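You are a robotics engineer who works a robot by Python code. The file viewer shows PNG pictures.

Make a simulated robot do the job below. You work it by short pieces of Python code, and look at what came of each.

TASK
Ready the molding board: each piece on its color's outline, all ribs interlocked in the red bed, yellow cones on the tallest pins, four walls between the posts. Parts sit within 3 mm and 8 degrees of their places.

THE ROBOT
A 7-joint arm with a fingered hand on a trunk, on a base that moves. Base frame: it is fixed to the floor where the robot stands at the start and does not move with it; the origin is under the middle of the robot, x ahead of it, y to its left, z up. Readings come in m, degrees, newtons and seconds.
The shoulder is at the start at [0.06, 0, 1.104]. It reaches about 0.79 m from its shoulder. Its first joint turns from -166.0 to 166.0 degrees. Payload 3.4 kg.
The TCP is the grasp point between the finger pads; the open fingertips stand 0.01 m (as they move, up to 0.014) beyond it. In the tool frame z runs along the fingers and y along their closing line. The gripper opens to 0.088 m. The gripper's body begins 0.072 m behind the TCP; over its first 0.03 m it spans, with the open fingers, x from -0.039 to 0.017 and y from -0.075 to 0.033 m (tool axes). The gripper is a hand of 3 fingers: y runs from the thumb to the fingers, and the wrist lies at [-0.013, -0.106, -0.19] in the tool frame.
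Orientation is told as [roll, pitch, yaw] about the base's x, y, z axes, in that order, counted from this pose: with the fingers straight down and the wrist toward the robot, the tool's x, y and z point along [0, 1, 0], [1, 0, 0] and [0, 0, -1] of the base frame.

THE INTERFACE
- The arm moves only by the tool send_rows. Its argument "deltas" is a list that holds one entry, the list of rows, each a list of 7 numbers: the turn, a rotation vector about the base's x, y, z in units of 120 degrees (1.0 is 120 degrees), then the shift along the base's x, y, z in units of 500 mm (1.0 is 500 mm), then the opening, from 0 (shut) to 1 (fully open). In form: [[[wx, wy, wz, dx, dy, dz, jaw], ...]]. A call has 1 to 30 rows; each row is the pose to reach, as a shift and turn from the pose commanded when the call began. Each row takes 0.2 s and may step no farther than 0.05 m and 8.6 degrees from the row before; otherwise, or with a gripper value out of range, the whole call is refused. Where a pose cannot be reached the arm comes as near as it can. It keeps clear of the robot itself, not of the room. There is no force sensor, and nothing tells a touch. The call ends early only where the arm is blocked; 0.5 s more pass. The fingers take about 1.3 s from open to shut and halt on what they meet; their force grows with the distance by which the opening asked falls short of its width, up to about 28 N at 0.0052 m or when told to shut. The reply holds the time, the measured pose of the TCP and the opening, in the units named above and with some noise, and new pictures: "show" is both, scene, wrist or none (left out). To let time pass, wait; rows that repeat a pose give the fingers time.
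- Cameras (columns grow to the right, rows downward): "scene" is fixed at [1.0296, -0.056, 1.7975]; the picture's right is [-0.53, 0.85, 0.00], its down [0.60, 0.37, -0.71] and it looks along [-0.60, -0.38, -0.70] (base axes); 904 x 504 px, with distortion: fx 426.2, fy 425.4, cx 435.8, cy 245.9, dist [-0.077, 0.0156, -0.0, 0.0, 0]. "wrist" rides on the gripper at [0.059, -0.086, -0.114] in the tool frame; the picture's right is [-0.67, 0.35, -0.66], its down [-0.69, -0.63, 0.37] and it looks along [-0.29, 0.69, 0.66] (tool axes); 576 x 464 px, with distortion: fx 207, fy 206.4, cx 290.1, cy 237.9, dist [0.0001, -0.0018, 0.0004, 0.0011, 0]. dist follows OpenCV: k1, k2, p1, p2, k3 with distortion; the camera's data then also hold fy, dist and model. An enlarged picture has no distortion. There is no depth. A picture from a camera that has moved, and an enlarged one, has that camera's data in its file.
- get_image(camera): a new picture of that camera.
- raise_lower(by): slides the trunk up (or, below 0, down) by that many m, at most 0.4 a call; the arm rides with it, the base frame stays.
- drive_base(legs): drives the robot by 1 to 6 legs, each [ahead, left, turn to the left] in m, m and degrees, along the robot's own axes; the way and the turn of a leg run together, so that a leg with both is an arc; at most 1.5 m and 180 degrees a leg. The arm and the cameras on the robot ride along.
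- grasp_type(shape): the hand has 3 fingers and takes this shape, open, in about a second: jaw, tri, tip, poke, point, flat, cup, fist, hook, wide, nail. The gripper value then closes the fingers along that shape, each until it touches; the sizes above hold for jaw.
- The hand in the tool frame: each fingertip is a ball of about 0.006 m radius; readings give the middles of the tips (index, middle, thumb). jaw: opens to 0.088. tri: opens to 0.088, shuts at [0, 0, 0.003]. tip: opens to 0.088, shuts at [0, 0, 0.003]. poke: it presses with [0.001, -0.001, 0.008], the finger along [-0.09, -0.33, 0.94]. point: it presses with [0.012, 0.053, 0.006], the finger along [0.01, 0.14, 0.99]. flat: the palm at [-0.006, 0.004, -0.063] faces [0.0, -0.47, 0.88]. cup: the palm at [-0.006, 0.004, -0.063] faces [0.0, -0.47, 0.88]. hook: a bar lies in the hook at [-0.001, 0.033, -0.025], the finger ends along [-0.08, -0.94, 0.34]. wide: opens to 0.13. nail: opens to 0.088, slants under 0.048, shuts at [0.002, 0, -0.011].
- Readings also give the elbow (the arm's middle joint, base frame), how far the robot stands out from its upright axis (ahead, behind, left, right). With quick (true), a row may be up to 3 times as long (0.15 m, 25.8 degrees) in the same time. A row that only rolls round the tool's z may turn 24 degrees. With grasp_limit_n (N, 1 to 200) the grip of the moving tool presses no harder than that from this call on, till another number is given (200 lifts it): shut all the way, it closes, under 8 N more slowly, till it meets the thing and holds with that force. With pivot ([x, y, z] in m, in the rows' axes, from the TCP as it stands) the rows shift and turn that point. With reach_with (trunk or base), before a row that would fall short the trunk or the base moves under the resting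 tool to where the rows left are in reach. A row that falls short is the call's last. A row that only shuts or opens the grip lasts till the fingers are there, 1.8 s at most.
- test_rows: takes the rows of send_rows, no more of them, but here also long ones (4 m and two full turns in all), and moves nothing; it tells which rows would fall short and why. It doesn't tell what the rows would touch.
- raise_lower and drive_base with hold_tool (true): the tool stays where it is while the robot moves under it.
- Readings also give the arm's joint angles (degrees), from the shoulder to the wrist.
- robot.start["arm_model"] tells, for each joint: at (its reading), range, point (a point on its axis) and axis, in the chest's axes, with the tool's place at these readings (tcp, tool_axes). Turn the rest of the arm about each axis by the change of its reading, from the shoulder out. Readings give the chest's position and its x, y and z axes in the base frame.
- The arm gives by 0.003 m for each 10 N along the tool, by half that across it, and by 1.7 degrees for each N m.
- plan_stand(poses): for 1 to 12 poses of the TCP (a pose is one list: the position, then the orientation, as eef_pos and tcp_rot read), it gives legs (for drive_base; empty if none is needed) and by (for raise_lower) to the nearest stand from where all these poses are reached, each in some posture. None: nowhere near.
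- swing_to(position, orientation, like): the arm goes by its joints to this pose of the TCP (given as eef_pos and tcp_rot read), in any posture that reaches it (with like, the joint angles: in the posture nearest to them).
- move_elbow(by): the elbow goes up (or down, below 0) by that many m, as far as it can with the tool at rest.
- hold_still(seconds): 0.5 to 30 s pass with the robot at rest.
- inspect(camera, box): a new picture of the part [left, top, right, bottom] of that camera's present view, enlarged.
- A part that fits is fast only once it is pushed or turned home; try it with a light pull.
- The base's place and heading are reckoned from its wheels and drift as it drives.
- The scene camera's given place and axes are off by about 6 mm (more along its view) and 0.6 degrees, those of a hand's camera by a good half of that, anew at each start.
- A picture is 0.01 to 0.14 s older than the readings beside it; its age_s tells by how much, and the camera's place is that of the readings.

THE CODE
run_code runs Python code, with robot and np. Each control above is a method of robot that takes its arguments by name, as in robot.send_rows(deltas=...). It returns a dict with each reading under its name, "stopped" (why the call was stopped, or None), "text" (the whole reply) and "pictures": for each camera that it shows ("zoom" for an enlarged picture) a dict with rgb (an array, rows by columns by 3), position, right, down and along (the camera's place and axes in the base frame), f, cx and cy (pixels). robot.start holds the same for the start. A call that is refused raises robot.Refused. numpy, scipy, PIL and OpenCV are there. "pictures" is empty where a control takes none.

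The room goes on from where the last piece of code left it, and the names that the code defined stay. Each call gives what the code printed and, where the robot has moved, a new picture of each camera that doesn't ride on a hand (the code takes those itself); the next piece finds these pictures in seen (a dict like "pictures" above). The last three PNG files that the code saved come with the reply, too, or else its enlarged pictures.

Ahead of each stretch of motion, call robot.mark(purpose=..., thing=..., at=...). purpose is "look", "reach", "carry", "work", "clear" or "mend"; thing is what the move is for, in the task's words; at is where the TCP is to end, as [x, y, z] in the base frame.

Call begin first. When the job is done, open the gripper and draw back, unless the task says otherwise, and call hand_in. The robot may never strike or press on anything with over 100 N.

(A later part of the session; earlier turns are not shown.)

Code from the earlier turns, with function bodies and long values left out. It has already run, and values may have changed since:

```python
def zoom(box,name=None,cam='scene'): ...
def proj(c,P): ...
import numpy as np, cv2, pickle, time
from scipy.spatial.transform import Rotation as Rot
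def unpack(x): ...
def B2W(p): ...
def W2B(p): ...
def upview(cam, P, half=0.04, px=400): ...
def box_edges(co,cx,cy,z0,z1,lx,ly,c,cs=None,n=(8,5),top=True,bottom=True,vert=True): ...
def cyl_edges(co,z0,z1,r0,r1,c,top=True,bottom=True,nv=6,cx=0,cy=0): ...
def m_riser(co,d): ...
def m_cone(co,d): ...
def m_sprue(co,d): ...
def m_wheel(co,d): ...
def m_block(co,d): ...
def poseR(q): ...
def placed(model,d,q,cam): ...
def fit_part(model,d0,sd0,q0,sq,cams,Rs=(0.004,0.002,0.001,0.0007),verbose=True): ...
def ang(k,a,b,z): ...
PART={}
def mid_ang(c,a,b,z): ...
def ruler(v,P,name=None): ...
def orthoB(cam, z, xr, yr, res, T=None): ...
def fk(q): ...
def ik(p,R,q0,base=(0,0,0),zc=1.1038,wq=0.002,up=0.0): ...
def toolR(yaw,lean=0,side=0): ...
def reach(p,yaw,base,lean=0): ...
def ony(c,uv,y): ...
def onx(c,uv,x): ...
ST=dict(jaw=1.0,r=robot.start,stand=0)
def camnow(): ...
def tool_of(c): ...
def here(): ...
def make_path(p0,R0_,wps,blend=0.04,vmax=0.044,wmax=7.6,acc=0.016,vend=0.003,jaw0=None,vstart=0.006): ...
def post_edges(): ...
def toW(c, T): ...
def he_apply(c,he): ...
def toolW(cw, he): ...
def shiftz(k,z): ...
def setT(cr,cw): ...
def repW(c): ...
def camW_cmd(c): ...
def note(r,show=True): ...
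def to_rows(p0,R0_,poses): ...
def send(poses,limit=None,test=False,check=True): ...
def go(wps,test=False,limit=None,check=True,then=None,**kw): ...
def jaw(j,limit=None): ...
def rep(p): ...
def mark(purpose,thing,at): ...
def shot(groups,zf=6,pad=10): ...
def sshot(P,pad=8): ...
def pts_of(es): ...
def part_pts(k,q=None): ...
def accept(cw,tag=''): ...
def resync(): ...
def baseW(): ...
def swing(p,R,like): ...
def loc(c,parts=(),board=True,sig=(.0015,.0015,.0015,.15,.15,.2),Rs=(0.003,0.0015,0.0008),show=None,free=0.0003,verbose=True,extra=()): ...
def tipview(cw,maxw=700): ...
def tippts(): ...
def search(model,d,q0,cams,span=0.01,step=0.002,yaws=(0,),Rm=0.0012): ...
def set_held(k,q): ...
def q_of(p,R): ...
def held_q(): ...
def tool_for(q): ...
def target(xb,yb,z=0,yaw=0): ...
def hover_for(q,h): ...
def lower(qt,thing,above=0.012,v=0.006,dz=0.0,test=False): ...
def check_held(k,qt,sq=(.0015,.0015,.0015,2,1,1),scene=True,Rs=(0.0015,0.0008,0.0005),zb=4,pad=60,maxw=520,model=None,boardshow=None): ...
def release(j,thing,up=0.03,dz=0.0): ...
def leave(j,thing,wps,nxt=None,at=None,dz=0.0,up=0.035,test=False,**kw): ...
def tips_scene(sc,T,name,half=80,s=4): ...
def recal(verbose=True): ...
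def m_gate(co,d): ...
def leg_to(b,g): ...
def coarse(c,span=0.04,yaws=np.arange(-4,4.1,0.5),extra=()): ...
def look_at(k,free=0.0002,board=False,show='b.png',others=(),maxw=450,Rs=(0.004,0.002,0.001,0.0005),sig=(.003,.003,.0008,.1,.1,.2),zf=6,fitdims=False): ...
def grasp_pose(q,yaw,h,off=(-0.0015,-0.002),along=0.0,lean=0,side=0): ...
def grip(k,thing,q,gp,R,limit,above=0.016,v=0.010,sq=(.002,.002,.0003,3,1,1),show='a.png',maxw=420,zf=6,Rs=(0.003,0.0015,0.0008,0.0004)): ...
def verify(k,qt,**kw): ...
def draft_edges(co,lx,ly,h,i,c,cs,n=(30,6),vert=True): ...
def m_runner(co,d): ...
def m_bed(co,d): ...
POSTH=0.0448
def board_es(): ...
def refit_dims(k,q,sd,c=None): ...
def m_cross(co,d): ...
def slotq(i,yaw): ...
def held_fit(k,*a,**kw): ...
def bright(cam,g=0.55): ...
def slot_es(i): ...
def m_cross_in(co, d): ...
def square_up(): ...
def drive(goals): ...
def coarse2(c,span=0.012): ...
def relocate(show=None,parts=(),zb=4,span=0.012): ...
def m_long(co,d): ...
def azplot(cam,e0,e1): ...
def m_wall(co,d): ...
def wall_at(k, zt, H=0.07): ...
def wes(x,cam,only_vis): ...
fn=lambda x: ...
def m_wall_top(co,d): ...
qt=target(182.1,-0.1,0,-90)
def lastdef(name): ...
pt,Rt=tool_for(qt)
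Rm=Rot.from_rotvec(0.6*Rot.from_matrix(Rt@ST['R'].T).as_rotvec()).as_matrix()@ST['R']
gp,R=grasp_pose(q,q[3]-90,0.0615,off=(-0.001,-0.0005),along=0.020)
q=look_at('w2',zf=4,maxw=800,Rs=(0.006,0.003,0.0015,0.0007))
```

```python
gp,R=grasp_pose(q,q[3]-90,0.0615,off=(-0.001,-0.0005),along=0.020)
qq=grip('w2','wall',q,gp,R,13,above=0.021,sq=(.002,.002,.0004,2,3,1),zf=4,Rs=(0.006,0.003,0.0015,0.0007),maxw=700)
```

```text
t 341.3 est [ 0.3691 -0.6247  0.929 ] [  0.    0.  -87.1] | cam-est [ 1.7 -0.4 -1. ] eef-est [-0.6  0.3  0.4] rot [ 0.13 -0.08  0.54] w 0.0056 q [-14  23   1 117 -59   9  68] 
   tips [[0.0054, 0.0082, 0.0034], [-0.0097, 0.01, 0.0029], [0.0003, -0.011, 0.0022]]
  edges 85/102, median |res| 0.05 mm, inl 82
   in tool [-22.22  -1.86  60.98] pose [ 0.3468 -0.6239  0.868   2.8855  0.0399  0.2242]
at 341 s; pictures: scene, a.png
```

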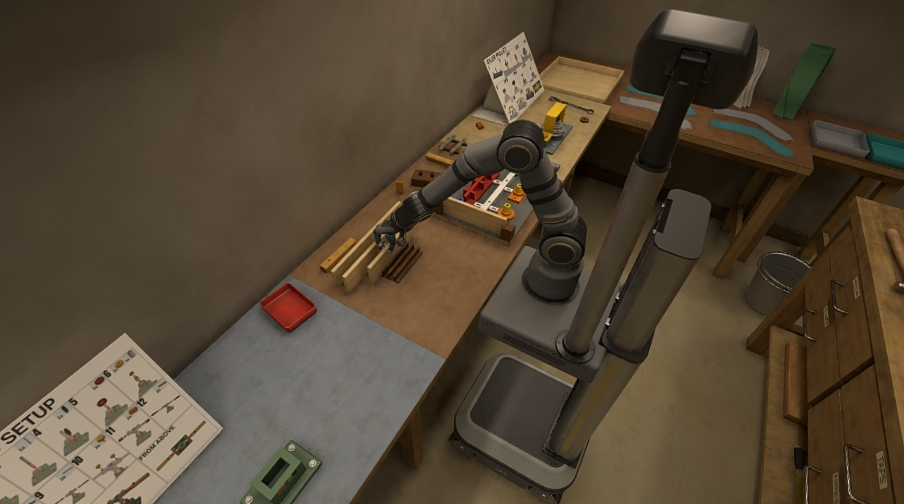

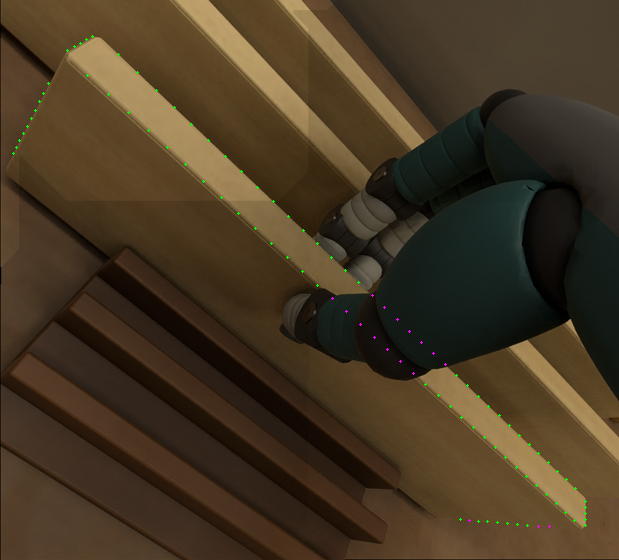

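```python
square_up()
PART['w2']['m']=m_wall
qt=target(-181.9,-0.1,0,-90)
ph,Rh=hover_for(qt,0.056)
p=ST['p'].copy(); R=ST['R'].copy()
print(ph, np.round(Rh,3))
wps=[(p+[0,0,0.045],R,None,0.014),(p+[-0.005,0.005,0.115],R,None,0.03),(np.array([0.05,-0.56,1.07]),toolR(-135),None),(np.r_[ph[:2],1.05],Rh,None,0.04),(ph,Rh,None,0.016)]
poses=make_path(ST['p'],ST['R'],wps,blend=0.03,vstart=0.005,vend=0.004)
print(len(poses))
for P_ in poses: print(np.round(P_[0],3), end=' ')
go(wps,blend=0.03,vstart=0.005,vend=0.004,test=True)
```

```text
[-0.2699 -0.5172  1.    ] [[ 0.016 -1.    -0.   ]
 [-1.    -0.016 -0.002]
 [ 0.002  0.    -1.   ]]
25
[ 0.369 -0.625  0.94 ] [ 0.369 -0.625  0.954] [ 0.369 -0.624  0.968] [ 0.368 -0.624  0.984] [ 0.366 -0.622  1.012] [ 0.356 -0.618  1.039] [ 0.321 -0.611  1.048] [ 0.278 -0.603  1.051] [ 0.236 -0.595  1.055] [ 0.193 -0.587  1.058] [ 0.15  -0.579  1.062] [ 0.108 -0.571  1.065] [ 0.065 -0.563  1.068] [ 0.025 -0.557  1.068] [-0.014 -0.551  1.066] [-0.053 -0.546  1.064] [-0.092 -0.541  1.061] [-0.131 -0.536  1.059] [-0.17  -0.531  1.056] [-0.209 -0.525  1.054] [-0.245 -0.521  1.051] [-0.264 -0.518  1.042] [-0.269 -0.517  1.027] [-0.27  -0.517  1.011] [-0.27  -0.517  1.   ] 25 rows; every row is in reach
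at 341 s; pictures: scene
```

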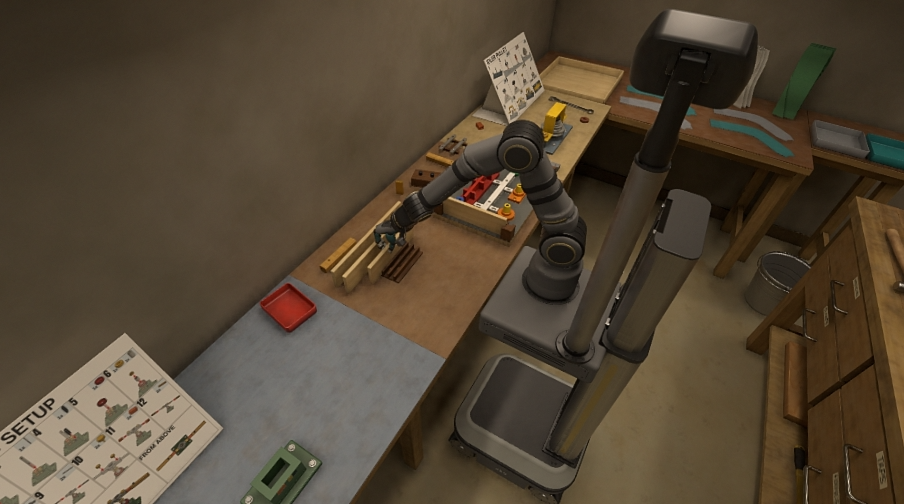

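```python
ph,Rh=hover_for(qt,0.064)
wps=[(p+[0,0,0.045],R,None,0.014),(p+[-0.005,0.005,0.115],R,None,0.03),(np.array([0.05,-0.56,1.07]),toolR(-135),None),(np.r_[ph[:2],1.055],Rh,None,0.04),(ph,Rh,None,0.016)]
mark('carry','wall',tool_for(qt)[0])
go(wps,blend=0.03,vstart=0.005,vend=0.004)
qq=check_held('w2',qt,sq=(.003,.003,.003,4,3,3),Rs=(0.006,0.003,0.0015,0.0008,0.0005),maxw=700,boardshow='b.png')
```

```text
t 347.6 est [-0.2699 -0.5172  1.008 ] [   0.1   -0.  -179.1] | cam-est [ 0.2  0.1 -2.7] eef-est [-0.4 -0.8 -0.5] rot [-0.22 -0.15  0.41] w 0.0052 q [ 48  50  -9  55 -20  46  48] 
  edges 233/1046, median |res| 0.11 mm, inl 184
   cam [ 0.34  0.46 -1.24] [-0.16 -0.14  0.4 ] sd [0.2  0.18 0.12] [0.05 0.05 0.03] {}
   seen - est [ 0.22 -0.46 -1.61] mm [-0.16 -0.14  0.4 ]
  edges 116/138, median |res| 0.03 mm, inl 112
  edges 77/143, median |res| 0.06 mm, inl 63
   in tool [-12.23  -4.52  63.67] pose [ -0.2653  -0.5057   0.9426 -87.7036   2.5505  -8.5231]
   off target (board axes) mm [  2.95 -10.61  59.7 ] yaw 1.42 tilt [ 2.55 -8.52] sd [0.05 0.05 0.06 0.04 0.05 0.04]
at 348 s; pictures: scene, b.png, a.png
```

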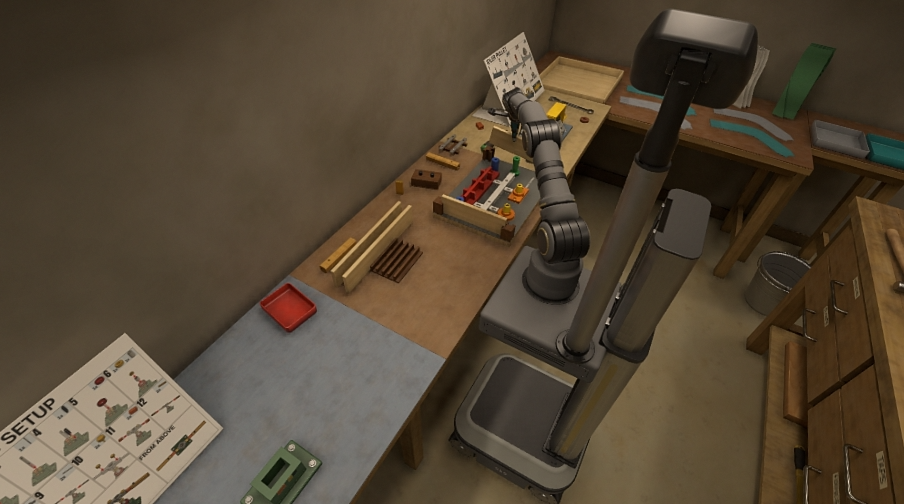

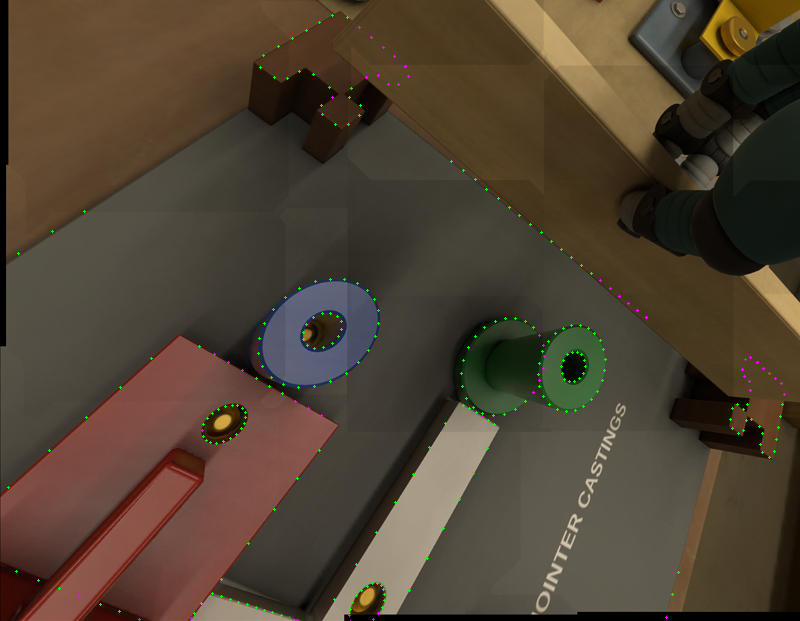

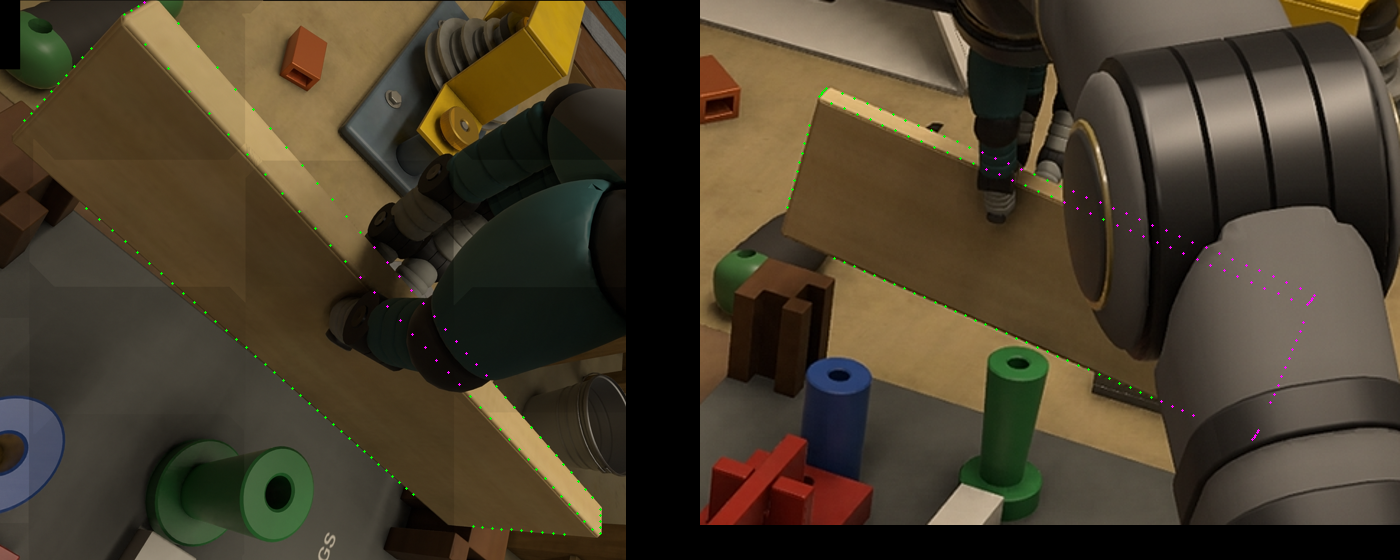

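```python
qq=check_held('w2',qt,sq=(.003,.003,.003,4,3,3),Rs=(0.006,0.003,0.0015,0.0008,0.0005),maxw=700)
print(ST['r']['fingertips'], ST['r']['width'])
Rq=poseR(qq)
for sx in (-1,1):
    for z in (0,0.0688):
        P_=qq[:3]+Rq@[sx*0.11275,0,z]
        print(sx,z,np.round(W2B(P_)*1000,1))
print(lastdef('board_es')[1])
for nm in ['POST','POSTS','post_poly']:
    if nm in globals(): print(nm, globals()[nm])
zoom([330,330,576,464],'c.png','wrist')
```

```text
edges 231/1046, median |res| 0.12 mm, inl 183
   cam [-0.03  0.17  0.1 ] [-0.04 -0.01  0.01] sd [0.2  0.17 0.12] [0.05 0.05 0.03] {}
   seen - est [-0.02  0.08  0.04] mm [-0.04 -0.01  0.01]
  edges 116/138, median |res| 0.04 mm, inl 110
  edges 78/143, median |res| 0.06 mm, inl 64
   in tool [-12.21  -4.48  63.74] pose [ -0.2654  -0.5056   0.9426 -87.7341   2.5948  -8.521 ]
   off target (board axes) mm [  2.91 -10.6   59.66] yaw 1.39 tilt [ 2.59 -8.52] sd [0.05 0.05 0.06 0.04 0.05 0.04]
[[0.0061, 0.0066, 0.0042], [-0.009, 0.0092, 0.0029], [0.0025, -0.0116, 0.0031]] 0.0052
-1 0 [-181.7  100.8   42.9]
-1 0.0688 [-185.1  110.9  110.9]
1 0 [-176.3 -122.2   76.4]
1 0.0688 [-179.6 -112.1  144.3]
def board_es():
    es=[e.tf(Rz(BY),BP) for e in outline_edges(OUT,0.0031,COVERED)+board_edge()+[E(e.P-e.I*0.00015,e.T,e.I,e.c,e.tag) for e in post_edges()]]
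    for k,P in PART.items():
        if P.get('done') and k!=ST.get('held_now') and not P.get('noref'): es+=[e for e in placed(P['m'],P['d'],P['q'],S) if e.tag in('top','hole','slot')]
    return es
at 348 s; pictures: a.png, c.png
```

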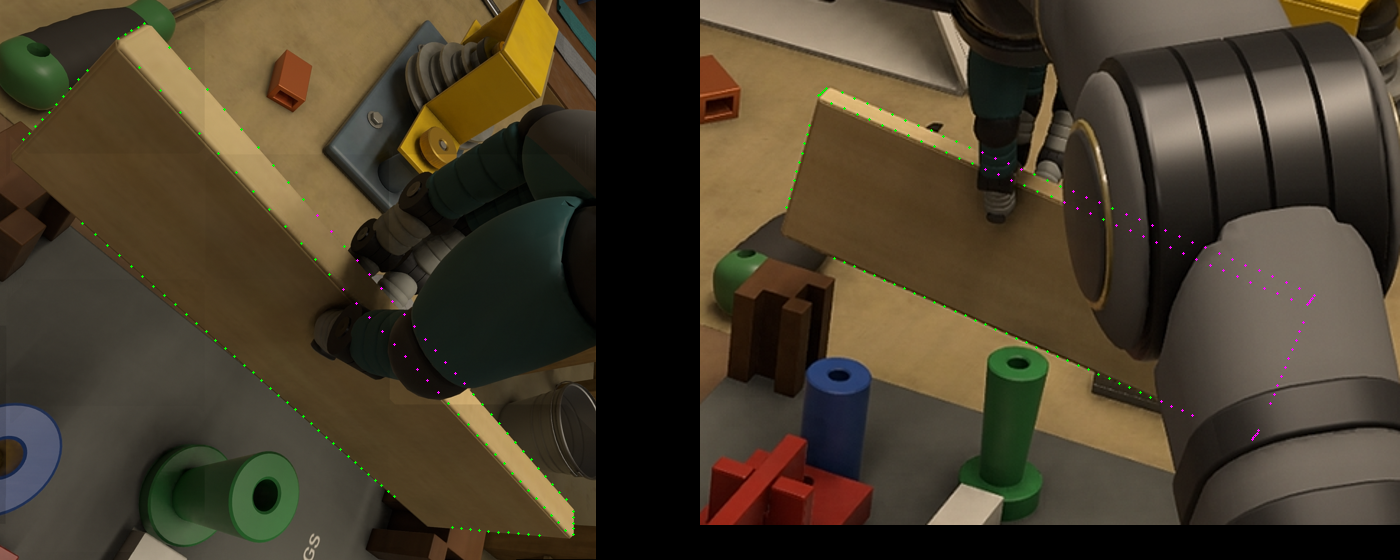

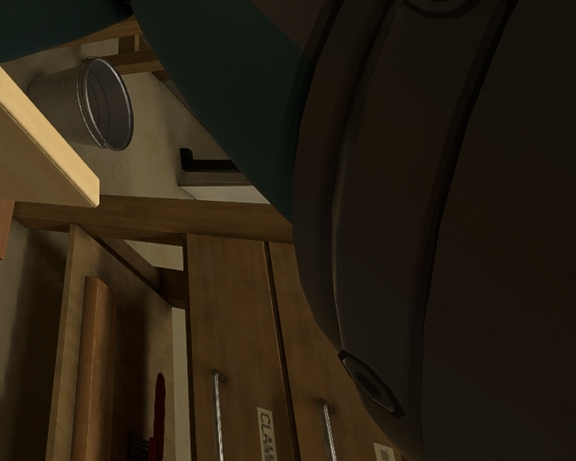

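```python
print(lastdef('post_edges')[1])
c=camnow(); cw=camW_cmd(c)
uv=proj(cw,np.array([B2W([-0.1817,0.1008,0.0429])]))[0]; print(uv)
zoom([int(uv[0]-48),int(uv[1]-38),int(uv[0]+48),int(uv[1]+39)],'c.png','wrist')
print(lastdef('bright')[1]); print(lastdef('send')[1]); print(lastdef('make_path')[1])
```

```text
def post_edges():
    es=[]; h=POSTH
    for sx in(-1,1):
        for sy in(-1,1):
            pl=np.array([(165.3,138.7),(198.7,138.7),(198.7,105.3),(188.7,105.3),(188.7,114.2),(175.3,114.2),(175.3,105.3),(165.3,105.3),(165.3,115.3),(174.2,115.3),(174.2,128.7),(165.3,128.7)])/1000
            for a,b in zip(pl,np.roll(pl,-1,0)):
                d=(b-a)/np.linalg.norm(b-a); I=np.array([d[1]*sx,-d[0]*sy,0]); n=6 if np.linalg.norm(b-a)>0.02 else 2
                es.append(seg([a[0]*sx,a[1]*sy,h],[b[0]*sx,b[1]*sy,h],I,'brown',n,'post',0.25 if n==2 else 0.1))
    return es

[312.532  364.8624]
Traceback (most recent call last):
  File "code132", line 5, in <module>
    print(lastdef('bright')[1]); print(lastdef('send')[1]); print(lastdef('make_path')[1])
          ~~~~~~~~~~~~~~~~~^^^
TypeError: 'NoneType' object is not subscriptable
at 348 s; pictures: c.png
```

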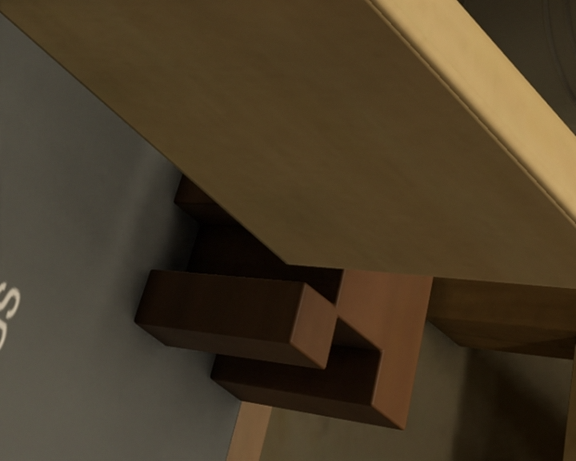

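```python
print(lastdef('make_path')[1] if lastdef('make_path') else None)
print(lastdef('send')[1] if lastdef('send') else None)
ph,Rh=hover_for(qt,0.056)
print(ph,ST['p'])
poses=make_path(ST['p'],ST['R'],[(ph,Rh,None,0.001)],vstart=0.001,vend=0.001)
print(len(poses))
for P_ in poses:
    pw=P_[0]+P_[1]@ST['hp']; Rw=P_[1]@ST['hR']
    print([np.round(W2B(pw+Rw@[sx*0.11275,0,0])*1000,1) for sx in (-1,1)])
```

```text
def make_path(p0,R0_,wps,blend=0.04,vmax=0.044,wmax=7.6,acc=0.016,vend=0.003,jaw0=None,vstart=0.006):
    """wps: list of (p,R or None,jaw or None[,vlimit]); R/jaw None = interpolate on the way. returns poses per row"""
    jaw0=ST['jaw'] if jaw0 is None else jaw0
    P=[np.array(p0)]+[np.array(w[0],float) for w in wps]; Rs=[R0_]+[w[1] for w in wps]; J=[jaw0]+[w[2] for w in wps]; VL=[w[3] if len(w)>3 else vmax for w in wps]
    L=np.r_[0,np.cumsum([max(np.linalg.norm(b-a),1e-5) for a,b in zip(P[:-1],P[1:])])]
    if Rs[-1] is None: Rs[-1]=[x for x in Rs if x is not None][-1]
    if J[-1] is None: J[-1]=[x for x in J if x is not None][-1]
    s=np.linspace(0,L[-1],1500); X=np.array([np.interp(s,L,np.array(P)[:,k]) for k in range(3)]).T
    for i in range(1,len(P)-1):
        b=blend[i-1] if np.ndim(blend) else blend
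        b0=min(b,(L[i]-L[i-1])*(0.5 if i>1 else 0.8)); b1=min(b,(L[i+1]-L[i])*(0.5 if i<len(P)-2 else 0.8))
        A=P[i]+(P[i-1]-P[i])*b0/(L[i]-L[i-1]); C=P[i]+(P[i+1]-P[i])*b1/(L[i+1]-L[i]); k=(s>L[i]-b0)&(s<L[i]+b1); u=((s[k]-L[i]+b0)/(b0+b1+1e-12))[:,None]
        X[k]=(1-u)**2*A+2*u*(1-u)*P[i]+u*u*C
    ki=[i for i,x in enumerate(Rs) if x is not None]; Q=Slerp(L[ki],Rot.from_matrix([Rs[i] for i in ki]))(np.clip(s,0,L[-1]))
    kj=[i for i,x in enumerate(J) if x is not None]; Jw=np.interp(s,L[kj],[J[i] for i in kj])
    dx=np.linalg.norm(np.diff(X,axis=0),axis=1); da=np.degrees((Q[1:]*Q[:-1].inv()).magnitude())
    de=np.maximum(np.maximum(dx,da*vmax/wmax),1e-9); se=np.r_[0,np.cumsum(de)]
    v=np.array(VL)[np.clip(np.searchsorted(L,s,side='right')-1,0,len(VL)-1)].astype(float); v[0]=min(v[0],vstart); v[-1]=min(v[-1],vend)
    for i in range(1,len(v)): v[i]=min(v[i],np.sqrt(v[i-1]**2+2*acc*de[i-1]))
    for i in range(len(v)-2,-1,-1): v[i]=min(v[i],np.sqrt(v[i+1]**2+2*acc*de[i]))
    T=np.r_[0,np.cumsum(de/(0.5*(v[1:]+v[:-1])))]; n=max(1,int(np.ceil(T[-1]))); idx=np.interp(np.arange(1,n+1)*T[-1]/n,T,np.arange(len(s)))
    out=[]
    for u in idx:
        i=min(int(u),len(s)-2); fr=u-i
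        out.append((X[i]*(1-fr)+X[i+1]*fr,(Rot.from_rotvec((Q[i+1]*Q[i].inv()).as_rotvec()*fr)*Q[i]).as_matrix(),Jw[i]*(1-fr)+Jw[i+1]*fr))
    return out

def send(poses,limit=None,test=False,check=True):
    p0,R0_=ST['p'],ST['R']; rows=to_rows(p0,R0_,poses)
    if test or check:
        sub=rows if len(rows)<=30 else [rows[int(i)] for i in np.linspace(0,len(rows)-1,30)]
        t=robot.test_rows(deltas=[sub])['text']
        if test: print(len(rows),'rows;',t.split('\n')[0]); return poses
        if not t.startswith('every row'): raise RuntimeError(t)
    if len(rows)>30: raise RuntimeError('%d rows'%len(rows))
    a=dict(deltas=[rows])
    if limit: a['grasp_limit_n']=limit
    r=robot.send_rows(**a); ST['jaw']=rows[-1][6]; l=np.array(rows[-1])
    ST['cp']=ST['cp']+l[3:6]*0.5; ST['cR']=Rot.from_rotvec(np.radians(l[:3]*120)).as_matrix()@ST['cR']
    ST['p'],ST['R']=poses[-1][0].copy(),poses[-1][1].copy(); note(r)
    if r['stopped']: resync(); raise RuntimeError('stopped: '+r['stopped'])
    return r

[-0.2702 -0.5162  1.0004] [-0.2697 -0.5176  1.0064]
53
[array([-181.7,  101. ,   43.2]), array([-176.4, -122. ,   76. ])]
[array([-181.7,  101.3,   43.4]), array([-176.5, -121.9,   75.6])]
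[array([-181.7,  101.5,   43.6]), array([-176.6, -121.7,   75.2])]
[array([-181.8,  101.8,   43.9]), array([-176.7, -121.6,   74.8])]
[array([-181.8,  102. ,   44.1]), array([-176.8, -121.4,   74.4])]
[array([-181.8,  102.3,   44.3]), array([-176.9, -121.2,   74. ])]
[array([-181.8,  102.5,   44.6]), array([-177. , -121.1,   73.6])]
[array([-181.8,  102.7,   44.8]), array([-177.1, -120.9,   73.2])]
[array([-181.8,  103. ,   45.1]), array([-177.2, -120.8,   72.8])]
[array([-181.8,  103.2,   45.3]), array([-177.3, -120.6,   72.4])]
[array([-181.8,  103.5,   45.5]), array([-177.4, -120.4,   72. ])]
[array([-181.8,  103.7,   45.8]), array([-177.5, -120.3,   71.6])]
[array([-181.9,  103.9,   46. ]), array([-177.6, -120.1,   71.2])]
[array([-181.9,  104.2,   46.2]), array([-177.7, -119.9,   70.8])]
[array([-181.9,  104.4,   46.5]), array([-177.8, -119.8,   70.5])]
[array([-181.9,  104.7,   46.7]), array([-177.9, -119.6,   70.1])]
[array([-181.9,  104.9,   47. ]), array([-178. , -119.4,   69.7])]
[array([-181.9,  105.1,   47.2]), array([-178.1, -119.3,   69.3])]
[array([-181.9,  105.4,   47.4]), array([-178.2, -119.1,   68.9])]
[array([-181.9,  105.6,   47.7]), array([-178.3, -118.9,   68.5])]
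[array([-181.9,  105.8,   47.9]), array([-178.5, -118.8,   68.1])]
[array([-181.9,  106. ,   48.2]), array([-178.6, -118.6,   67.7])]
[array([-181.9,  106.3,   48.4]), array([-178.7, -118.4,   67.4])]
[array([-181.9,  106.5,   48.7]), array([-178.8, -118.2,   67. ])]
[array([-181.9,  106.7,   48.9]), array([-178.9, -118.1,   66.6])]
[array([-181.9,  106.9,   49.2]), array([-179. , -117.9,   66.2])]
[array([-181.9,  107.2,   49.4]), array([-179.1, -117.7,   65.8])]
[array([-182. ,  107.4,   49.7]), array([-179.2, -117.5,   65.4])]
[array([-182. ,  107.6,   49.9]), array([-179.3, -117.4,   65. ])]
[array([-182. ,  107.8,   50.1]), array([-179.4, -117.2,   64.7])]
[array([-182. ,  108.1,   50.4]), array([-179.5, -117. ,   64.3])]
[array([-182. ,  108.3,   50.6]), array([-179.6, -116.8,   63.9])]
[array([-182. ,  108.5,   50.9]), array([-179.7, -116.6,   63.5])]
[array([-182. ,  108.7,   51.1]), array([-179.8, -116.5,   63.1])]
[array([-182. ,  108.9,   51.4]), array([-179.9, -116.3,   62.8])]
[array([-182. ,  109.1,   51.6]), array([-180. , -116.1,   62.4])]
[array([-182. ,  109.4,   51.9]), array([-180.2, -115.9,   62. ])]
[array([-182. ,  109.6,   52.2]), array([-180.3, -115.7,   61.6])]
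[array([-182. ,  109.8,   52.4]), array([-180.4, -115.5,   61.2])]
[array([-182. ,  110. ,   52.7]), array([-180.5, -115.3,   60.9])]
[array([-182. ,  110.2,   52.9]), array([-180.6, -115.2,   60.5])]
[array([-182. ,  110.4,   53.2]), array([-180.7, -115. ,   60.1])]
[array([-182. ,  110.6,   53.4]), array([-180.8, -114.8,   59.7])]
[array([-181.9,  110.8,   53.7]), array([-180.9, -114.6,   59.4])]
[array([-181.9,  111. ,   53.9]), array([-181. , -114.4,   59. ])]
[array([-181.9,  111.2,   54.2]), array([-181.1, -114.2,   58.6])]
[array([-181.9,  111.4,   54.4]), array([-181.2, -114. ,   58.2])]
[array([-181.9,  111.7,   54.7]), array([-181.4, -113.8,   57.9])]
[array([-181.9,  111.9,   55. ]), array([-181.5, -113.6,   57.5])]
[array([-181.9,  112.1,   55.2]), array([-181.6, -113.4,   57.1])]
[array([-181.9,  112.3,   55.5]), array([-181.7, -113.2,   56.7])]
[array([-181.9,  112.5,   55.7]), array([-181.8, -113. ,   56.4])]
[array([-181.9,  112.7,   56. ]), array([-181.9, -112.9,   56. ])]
at 348 s; pictures: none, as the robot has not moved
```

```python
mark('carry','wall',tool_for(qt)[0])
go([(ph,Rh,None,0.014)],vstart=0.005,vend=0.004,limit=19)
qq=check_held('w2',qt,sq=(.003,.003,.003,4,3,3),Rs=(0.006,0.003,0.0015,0.0008,0.0005),maxw=700,boardshow='b.png')
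print(ST['r']['fingertips'], ST['r']['width'])
```

```text
t 349.1 est [-0.2702 -0.5162  1.0004] [ -8.2  -2.6 179.9] | cam-est [-0.9  2.   1.1] eef-est [0.3 0.  0.9] rot [ 0.05  0.08 -0.15] w 0.004 q [ 44  56 -14  48 -25  53  51] 
  edges 194/1046, median |res| 0.12 mm, inl 171
   cam [-0.23 -0.22  0.76] [-0.02  0.12 -0.17] sd [0.19 0.21 0.14] [0.06 0.06 0.04] {}
   seen - est [-0.21  0.01  0.92] mm [-0.02  0.12 -0.17]
  edges 107/138, median |res| 0.07 mm, inl 101
  edges 57/143, median |res| 0.12 mm, inl 41
   in tool [-7.28 -7.84 64.58] pose [ -0.2655  -0.4999   0.9382 -95.3589   1.738   -3.755 ]
   off target (board axes) mm [ 2.91 -4.84 55.22] yaw -6.23 tilt [ 1.74 -3.76] sd [0.07 0.07 0.09 0.05 0.07 0.05]
[[0.0072, 0.0084, 0.0042], [-0.0103, 0.0084, 0.0031], [0.0025, -0.0094, 0.0022]] 0.004
at 349 s; pictures: scene, b.png, a.png
```

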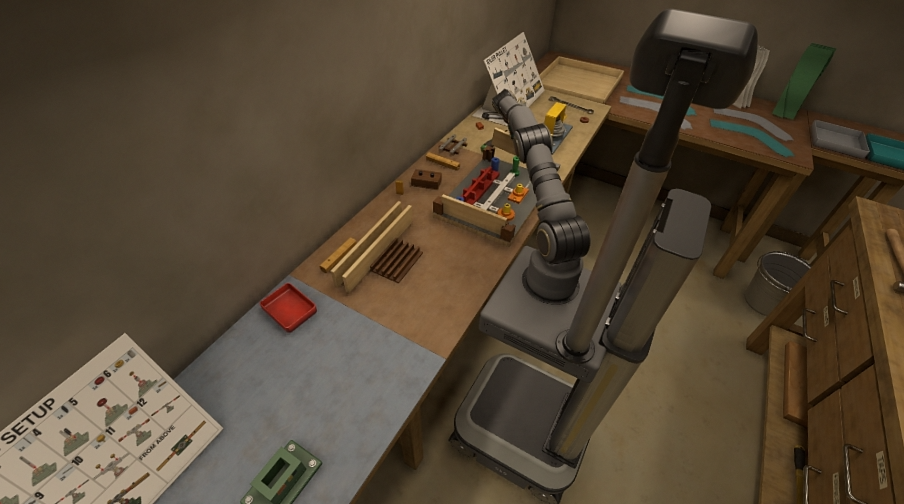

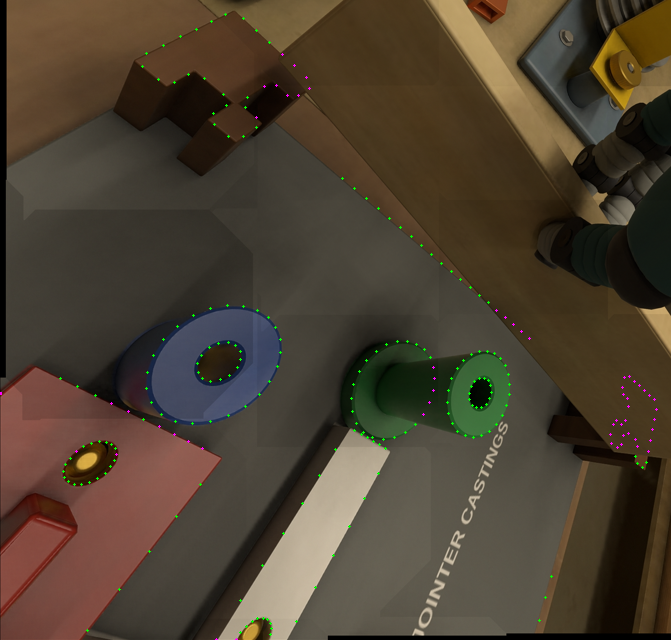

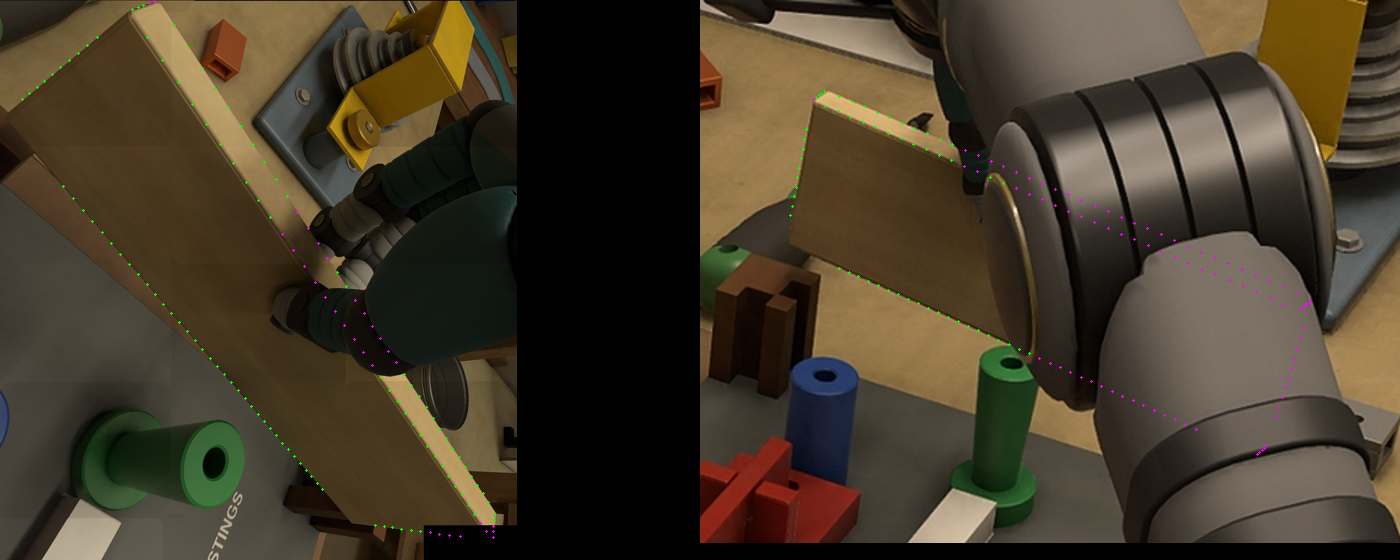

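```python
def corners(qq,L=None):
    L=L or PART[ST['held']]['d'][0]; Rq=poseR(qq)
    print('   bottom ends',[np.round(W2B(qq[:3]+Rq@[sx*L/2,0,0])*1000,1).tolist() for sx in (-1,1)])
qq=check_held('w2',qt,sq=(.003,.003,.003,4,3,3),Rs=(0.004,0.002,0.001,0.0005),maxw=700)
corners(qq); print(POSTH)
ph,Rh=hover_for(qt,0.051)
for h in (0.051,0.03,0.0):
    ph_,Rh_=hover_for(qt,h)
    go([(ph_,Rh_,None,0.014)],vstart=0.005,vend=0.004,test=True)
```

```text
edges 191/1046, median |res| 0.12 mm, inl 163
   cam [ 0.05 -0.01 -0.01] [ 0.    0.03 -0.02] sd [0.19 0.22 0.15] [0.06 0.06 0.04] {}
   seen - est [0.02 0.02 0.04] mm [ 0.    0.03 -0.02]
  edges 118/138, median |res| 0.08 mm, inl 111
  edges 58/143, median |res| 0.08 mm, inl 51
   in tool [-7.43 -7.8  64.74] pose [ -0.2655  -0.4997   0.9381 -95.4148   1.7724  -3.7099]
   off target (board axes) mm [ 2.85 -4.65 55.13] yaw -6.29 tilt [ 1.77 -3.71] sd [0.06 0.07 0.08 0.05 0.07 0.05]
   bottom ends [[-166.7, 107.1, 47.8], [-191.4, -116.6, 62.4]]
0.0448
4 rows; every row is in reach
4 rows; every row is in reach
5 rows; every row is in reach
at 349 s; pictures: scene, a.png
```

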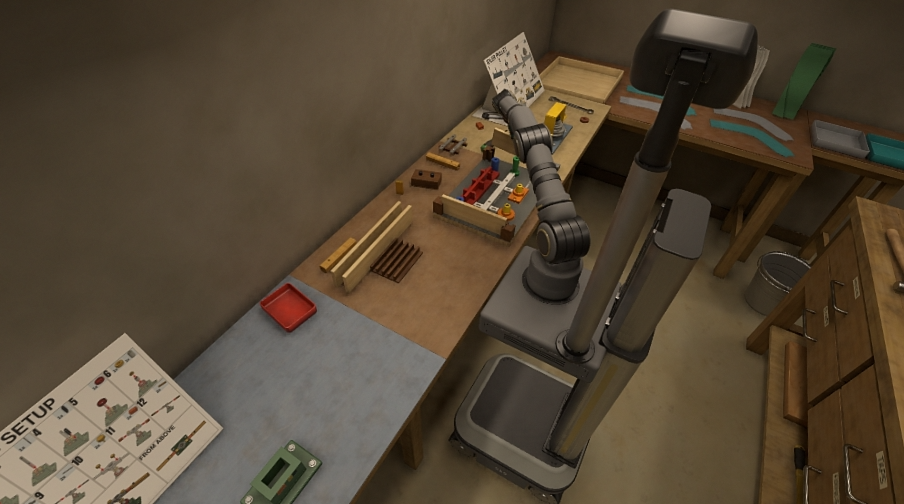

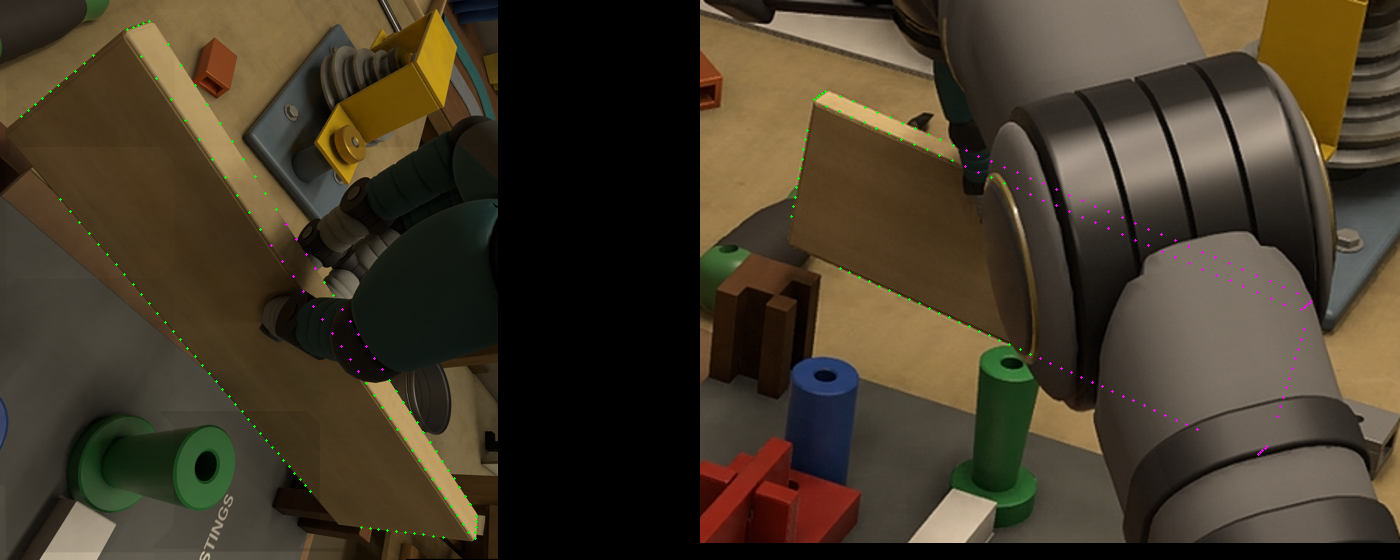

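```python
ph,Rh=hover_for(qt,0.053)
mark('carry','wall',tool_for(qt)[0])
go([(ph,Rh,None,0.012)],vstart=0.004,vend=0.003)
qq=check_held('w2',qt,sq=(.003,.003,.003,4,3,3),Rs=(0.006,0.003,0.0015,0.0008,0.0005),maxw=700)
corners(qq)
print(ST['r']['fingertips'], ST['r']['width'])
```

```text
t 350.3 est [-0.2695 -0.516   0.9981] [ -12.    -4.2 -173.8] | cam-est [0.4 0.4 0.2] eef-est [1.3 0.6 1.8] rot [ 0.08 -0.2  -0.11] w 0.0039 q [ 42  54 -14  52 -28  49  47] 
  edges 206/1046, median |res| 0.09 mm, inl 183
   cam [ 0.09 -0.53  0.52] [ 0.04  0.02 -0.1 ] sd [0.16 0.14 0.13] [0.04 0.05 0.03] {}
   seen - est [ 0.17 -0.29  0.61] mm [ 0.04  0.02 -0.1 ]
  edges 112/138, median |res| 0.06 mm, inl 107
  edges 59/143, median |res| 0.23 mm, inl 43
   in tool [-8.27 -7.38 64.46] pose [ -0.2687  -0.4946   0.937  -87.4193  -0.5506  -0.4919]
   off target (board axes) mm [-0.28  0.47 54.11] yaw 1.71 tilt [-0.55 -0.49] sd [0.07 0.07 0.11 0.06 0.08 0.05]
   bottom ends [[-185.5, 113.1, 53.1], [-178.8, -112.3, 55.1]]
[[0.0048, 0.008, 0.0039], [-0.009, 0.0081, 0.0031], [0.0012, -0.0108, 0.0028]] 0.0039
at 350 s; pictures: scene, a.png
```

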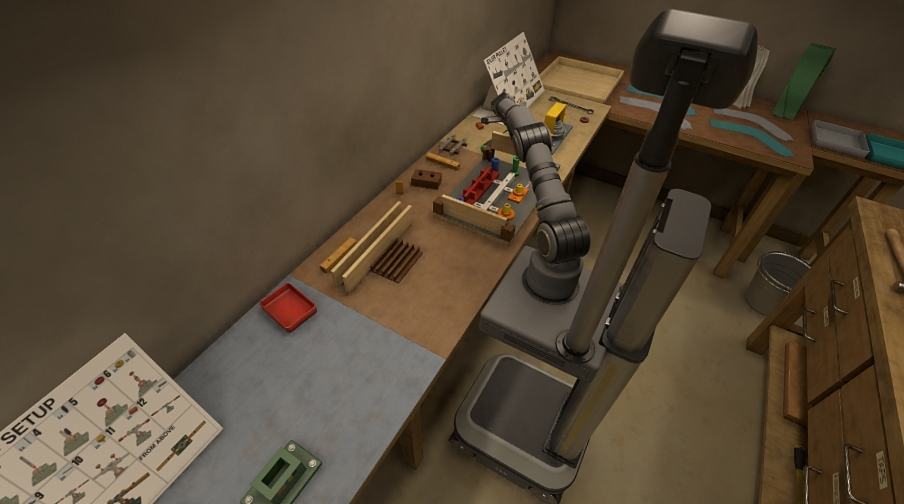

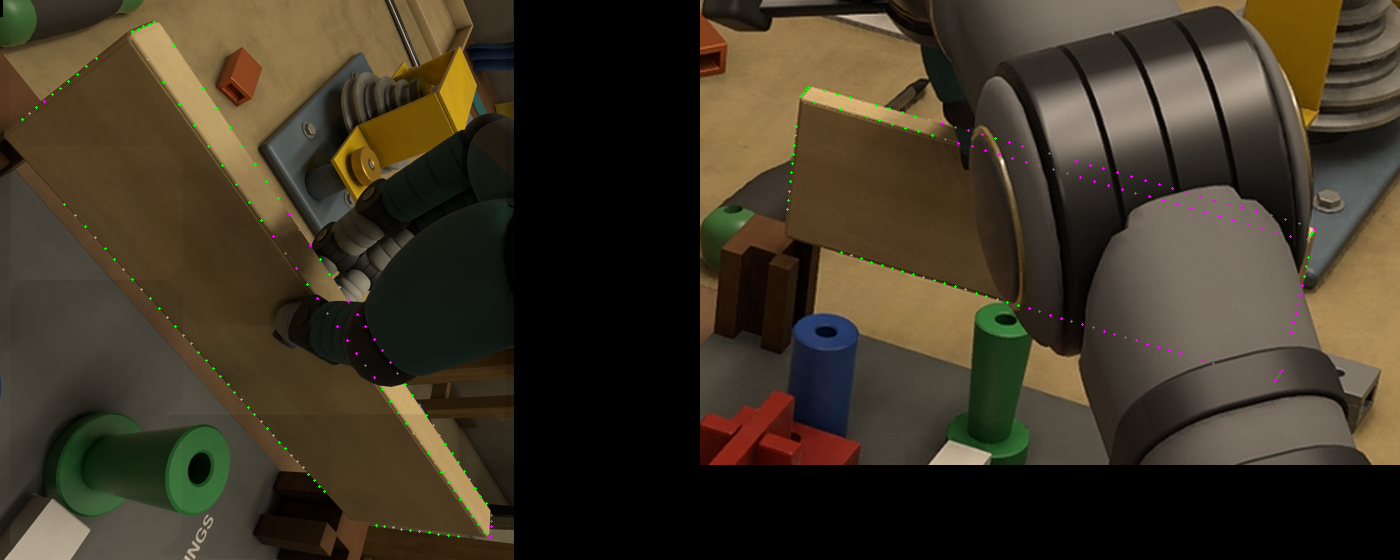

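```python
ph,Rh=hover_for(qt,0.0485)
go([(ph,Rh,None,0.006)],vstart=0.003,vend=0.002)
qq=check_held('w2',qt,sq=(.002,.002,.002,2,2,2),Rs=(0.003,0.0015,0.0008,0.0005),maxw=700)
corners(qq)
print(ST['r']['fingertips'], ST['r']['width'])
```

```text
t 351.3 est [-0.2702 -0.5173  0.9929] [ -12.5   -3.6 -175.6] | cam-est [-0.3  0.4 -1.3] eef-est [-0.8  1.1 -0.5] rot [0.12 0.02 0.2 ] w 0.0039 q [ 42  56 -14  50 -28  51  48] 
  edges 200/1046, median |res| 0.10 mm, inl 170
   cam [ 0.78  0.51 -1.17] [0.21 0.2  0.34] sd [0.16 0.14 0.15] [0.04 0.05 0.03] {}
   seen - est [ 0.04  0.29 -0.56] mm [0.21 0.2  0.34]
  edges 115/138, median |res| 0.07 mm, inl 103
  edges 65/143, median |res| 0.10 mm, inl 49
   in tool [-9.81 -6.77 64.96] pose [ -0.2695  -0.493    0.9308 -88.5174  -0.0352   0.6058]
   off target (board axes) mm [-1.02  2.1  47.91] yaw 0.61 tilt [-0.04  0.61] sd [0.06 0.06 0.08 0.04 0.07 0.04]
   bottom ends [[-184.1, 114.7, 49.1], [-181.7, -110.8, 46.7]]
[[0.003, 0.0084, 0.0044], [-0.009, 0.0081, 0.0031], [-0.0008, -0.0109, 0.0023]] 0.0039
at 351 s; pictures: scene, a.png
```

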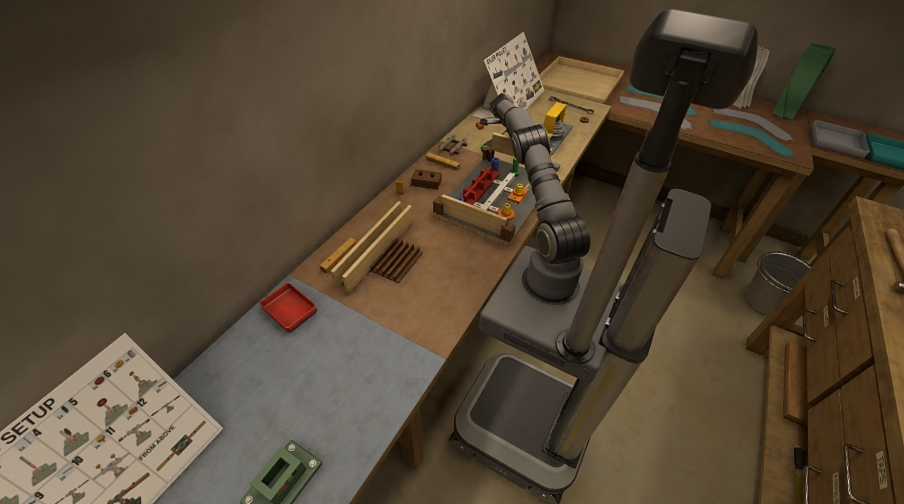

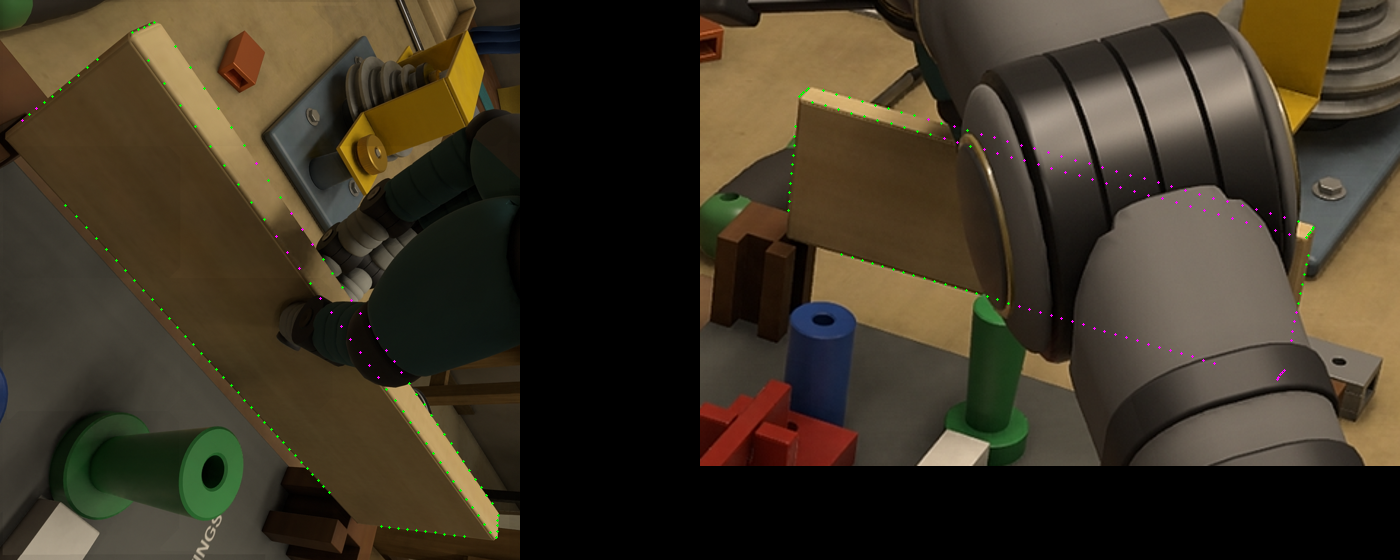

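```python
q1=qt.copy(); q1[5]=1.3; q1[2]+=0.0452
Rq=poseR(q1); print([np.round(W2B(q1[:3]+Rq@[sx*0.11275,0,0])*1000,1) for sx in (-1,1)])
ph,Rh=tool_for(q1)
go([(ph,Rh,None,0.004)],vstart=0.003,vend=0.002)
qq=check_held('w2',qt,sq=(.002,.002,.002,2,2,2),Rs=(0.003,0.0015,0.0008,0.0005),maxw=700)
corners(qq)
print(ST['r']['fingertips'], ST['r']['width'])
```

```text
[array([-181.9,  112.6,   47.8]), array([-181.9, -112.8,   42.6])]
t 352.1 est [-0.2694 -0.5198  0.9894] [ -13.4   -3.7 -175.8] | cam-est [1.3 1.5 0.2] eef-est [0.2 1.3 0.6] rot [-0.03 -0.35 -0.1 ] w 0.0039 q [ 42  58 -14  47 -27  53  48] 
  edges 196/1046, median |res| 0.11 mm, inl 176
   cam [0.15 0.32 0.44] [-0.09 -0.11 -0.09] sd [0.16 0.14 0.14] [0.04 0.05 0.03] {}
   seen - est [0.44 0.33 0.14] mm [-0.09 -0.11 -0.09]
  edges 111/138, median |res| 0.04 mm, inl 100
  edges 61/143, median |res| 0.11 mm, inl 49
   in tool [-9.51 -6.81 64.83] pose [ -0.2678  -0.4952   0.9283 -89.1652   0.0913   1.0137]
   off target (board axes) mm [ 0.65 -0.09 45.35] yaw -0.04 tilt [0.09 1.01] sd [0.06 0.06 0.08 0.04 0.07 0.04]
   bottom ends [[-181.2, 112.6, 47.3], [-181.3, -112.9, 43.4]]
[[0.003, 0.0084, 0.0044], [-0.009, 0.0081, 0.0031], [-0.0008, -0.0109, 0.0023]] 0.0039
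at 352 s; pictures: scene, a.png
```

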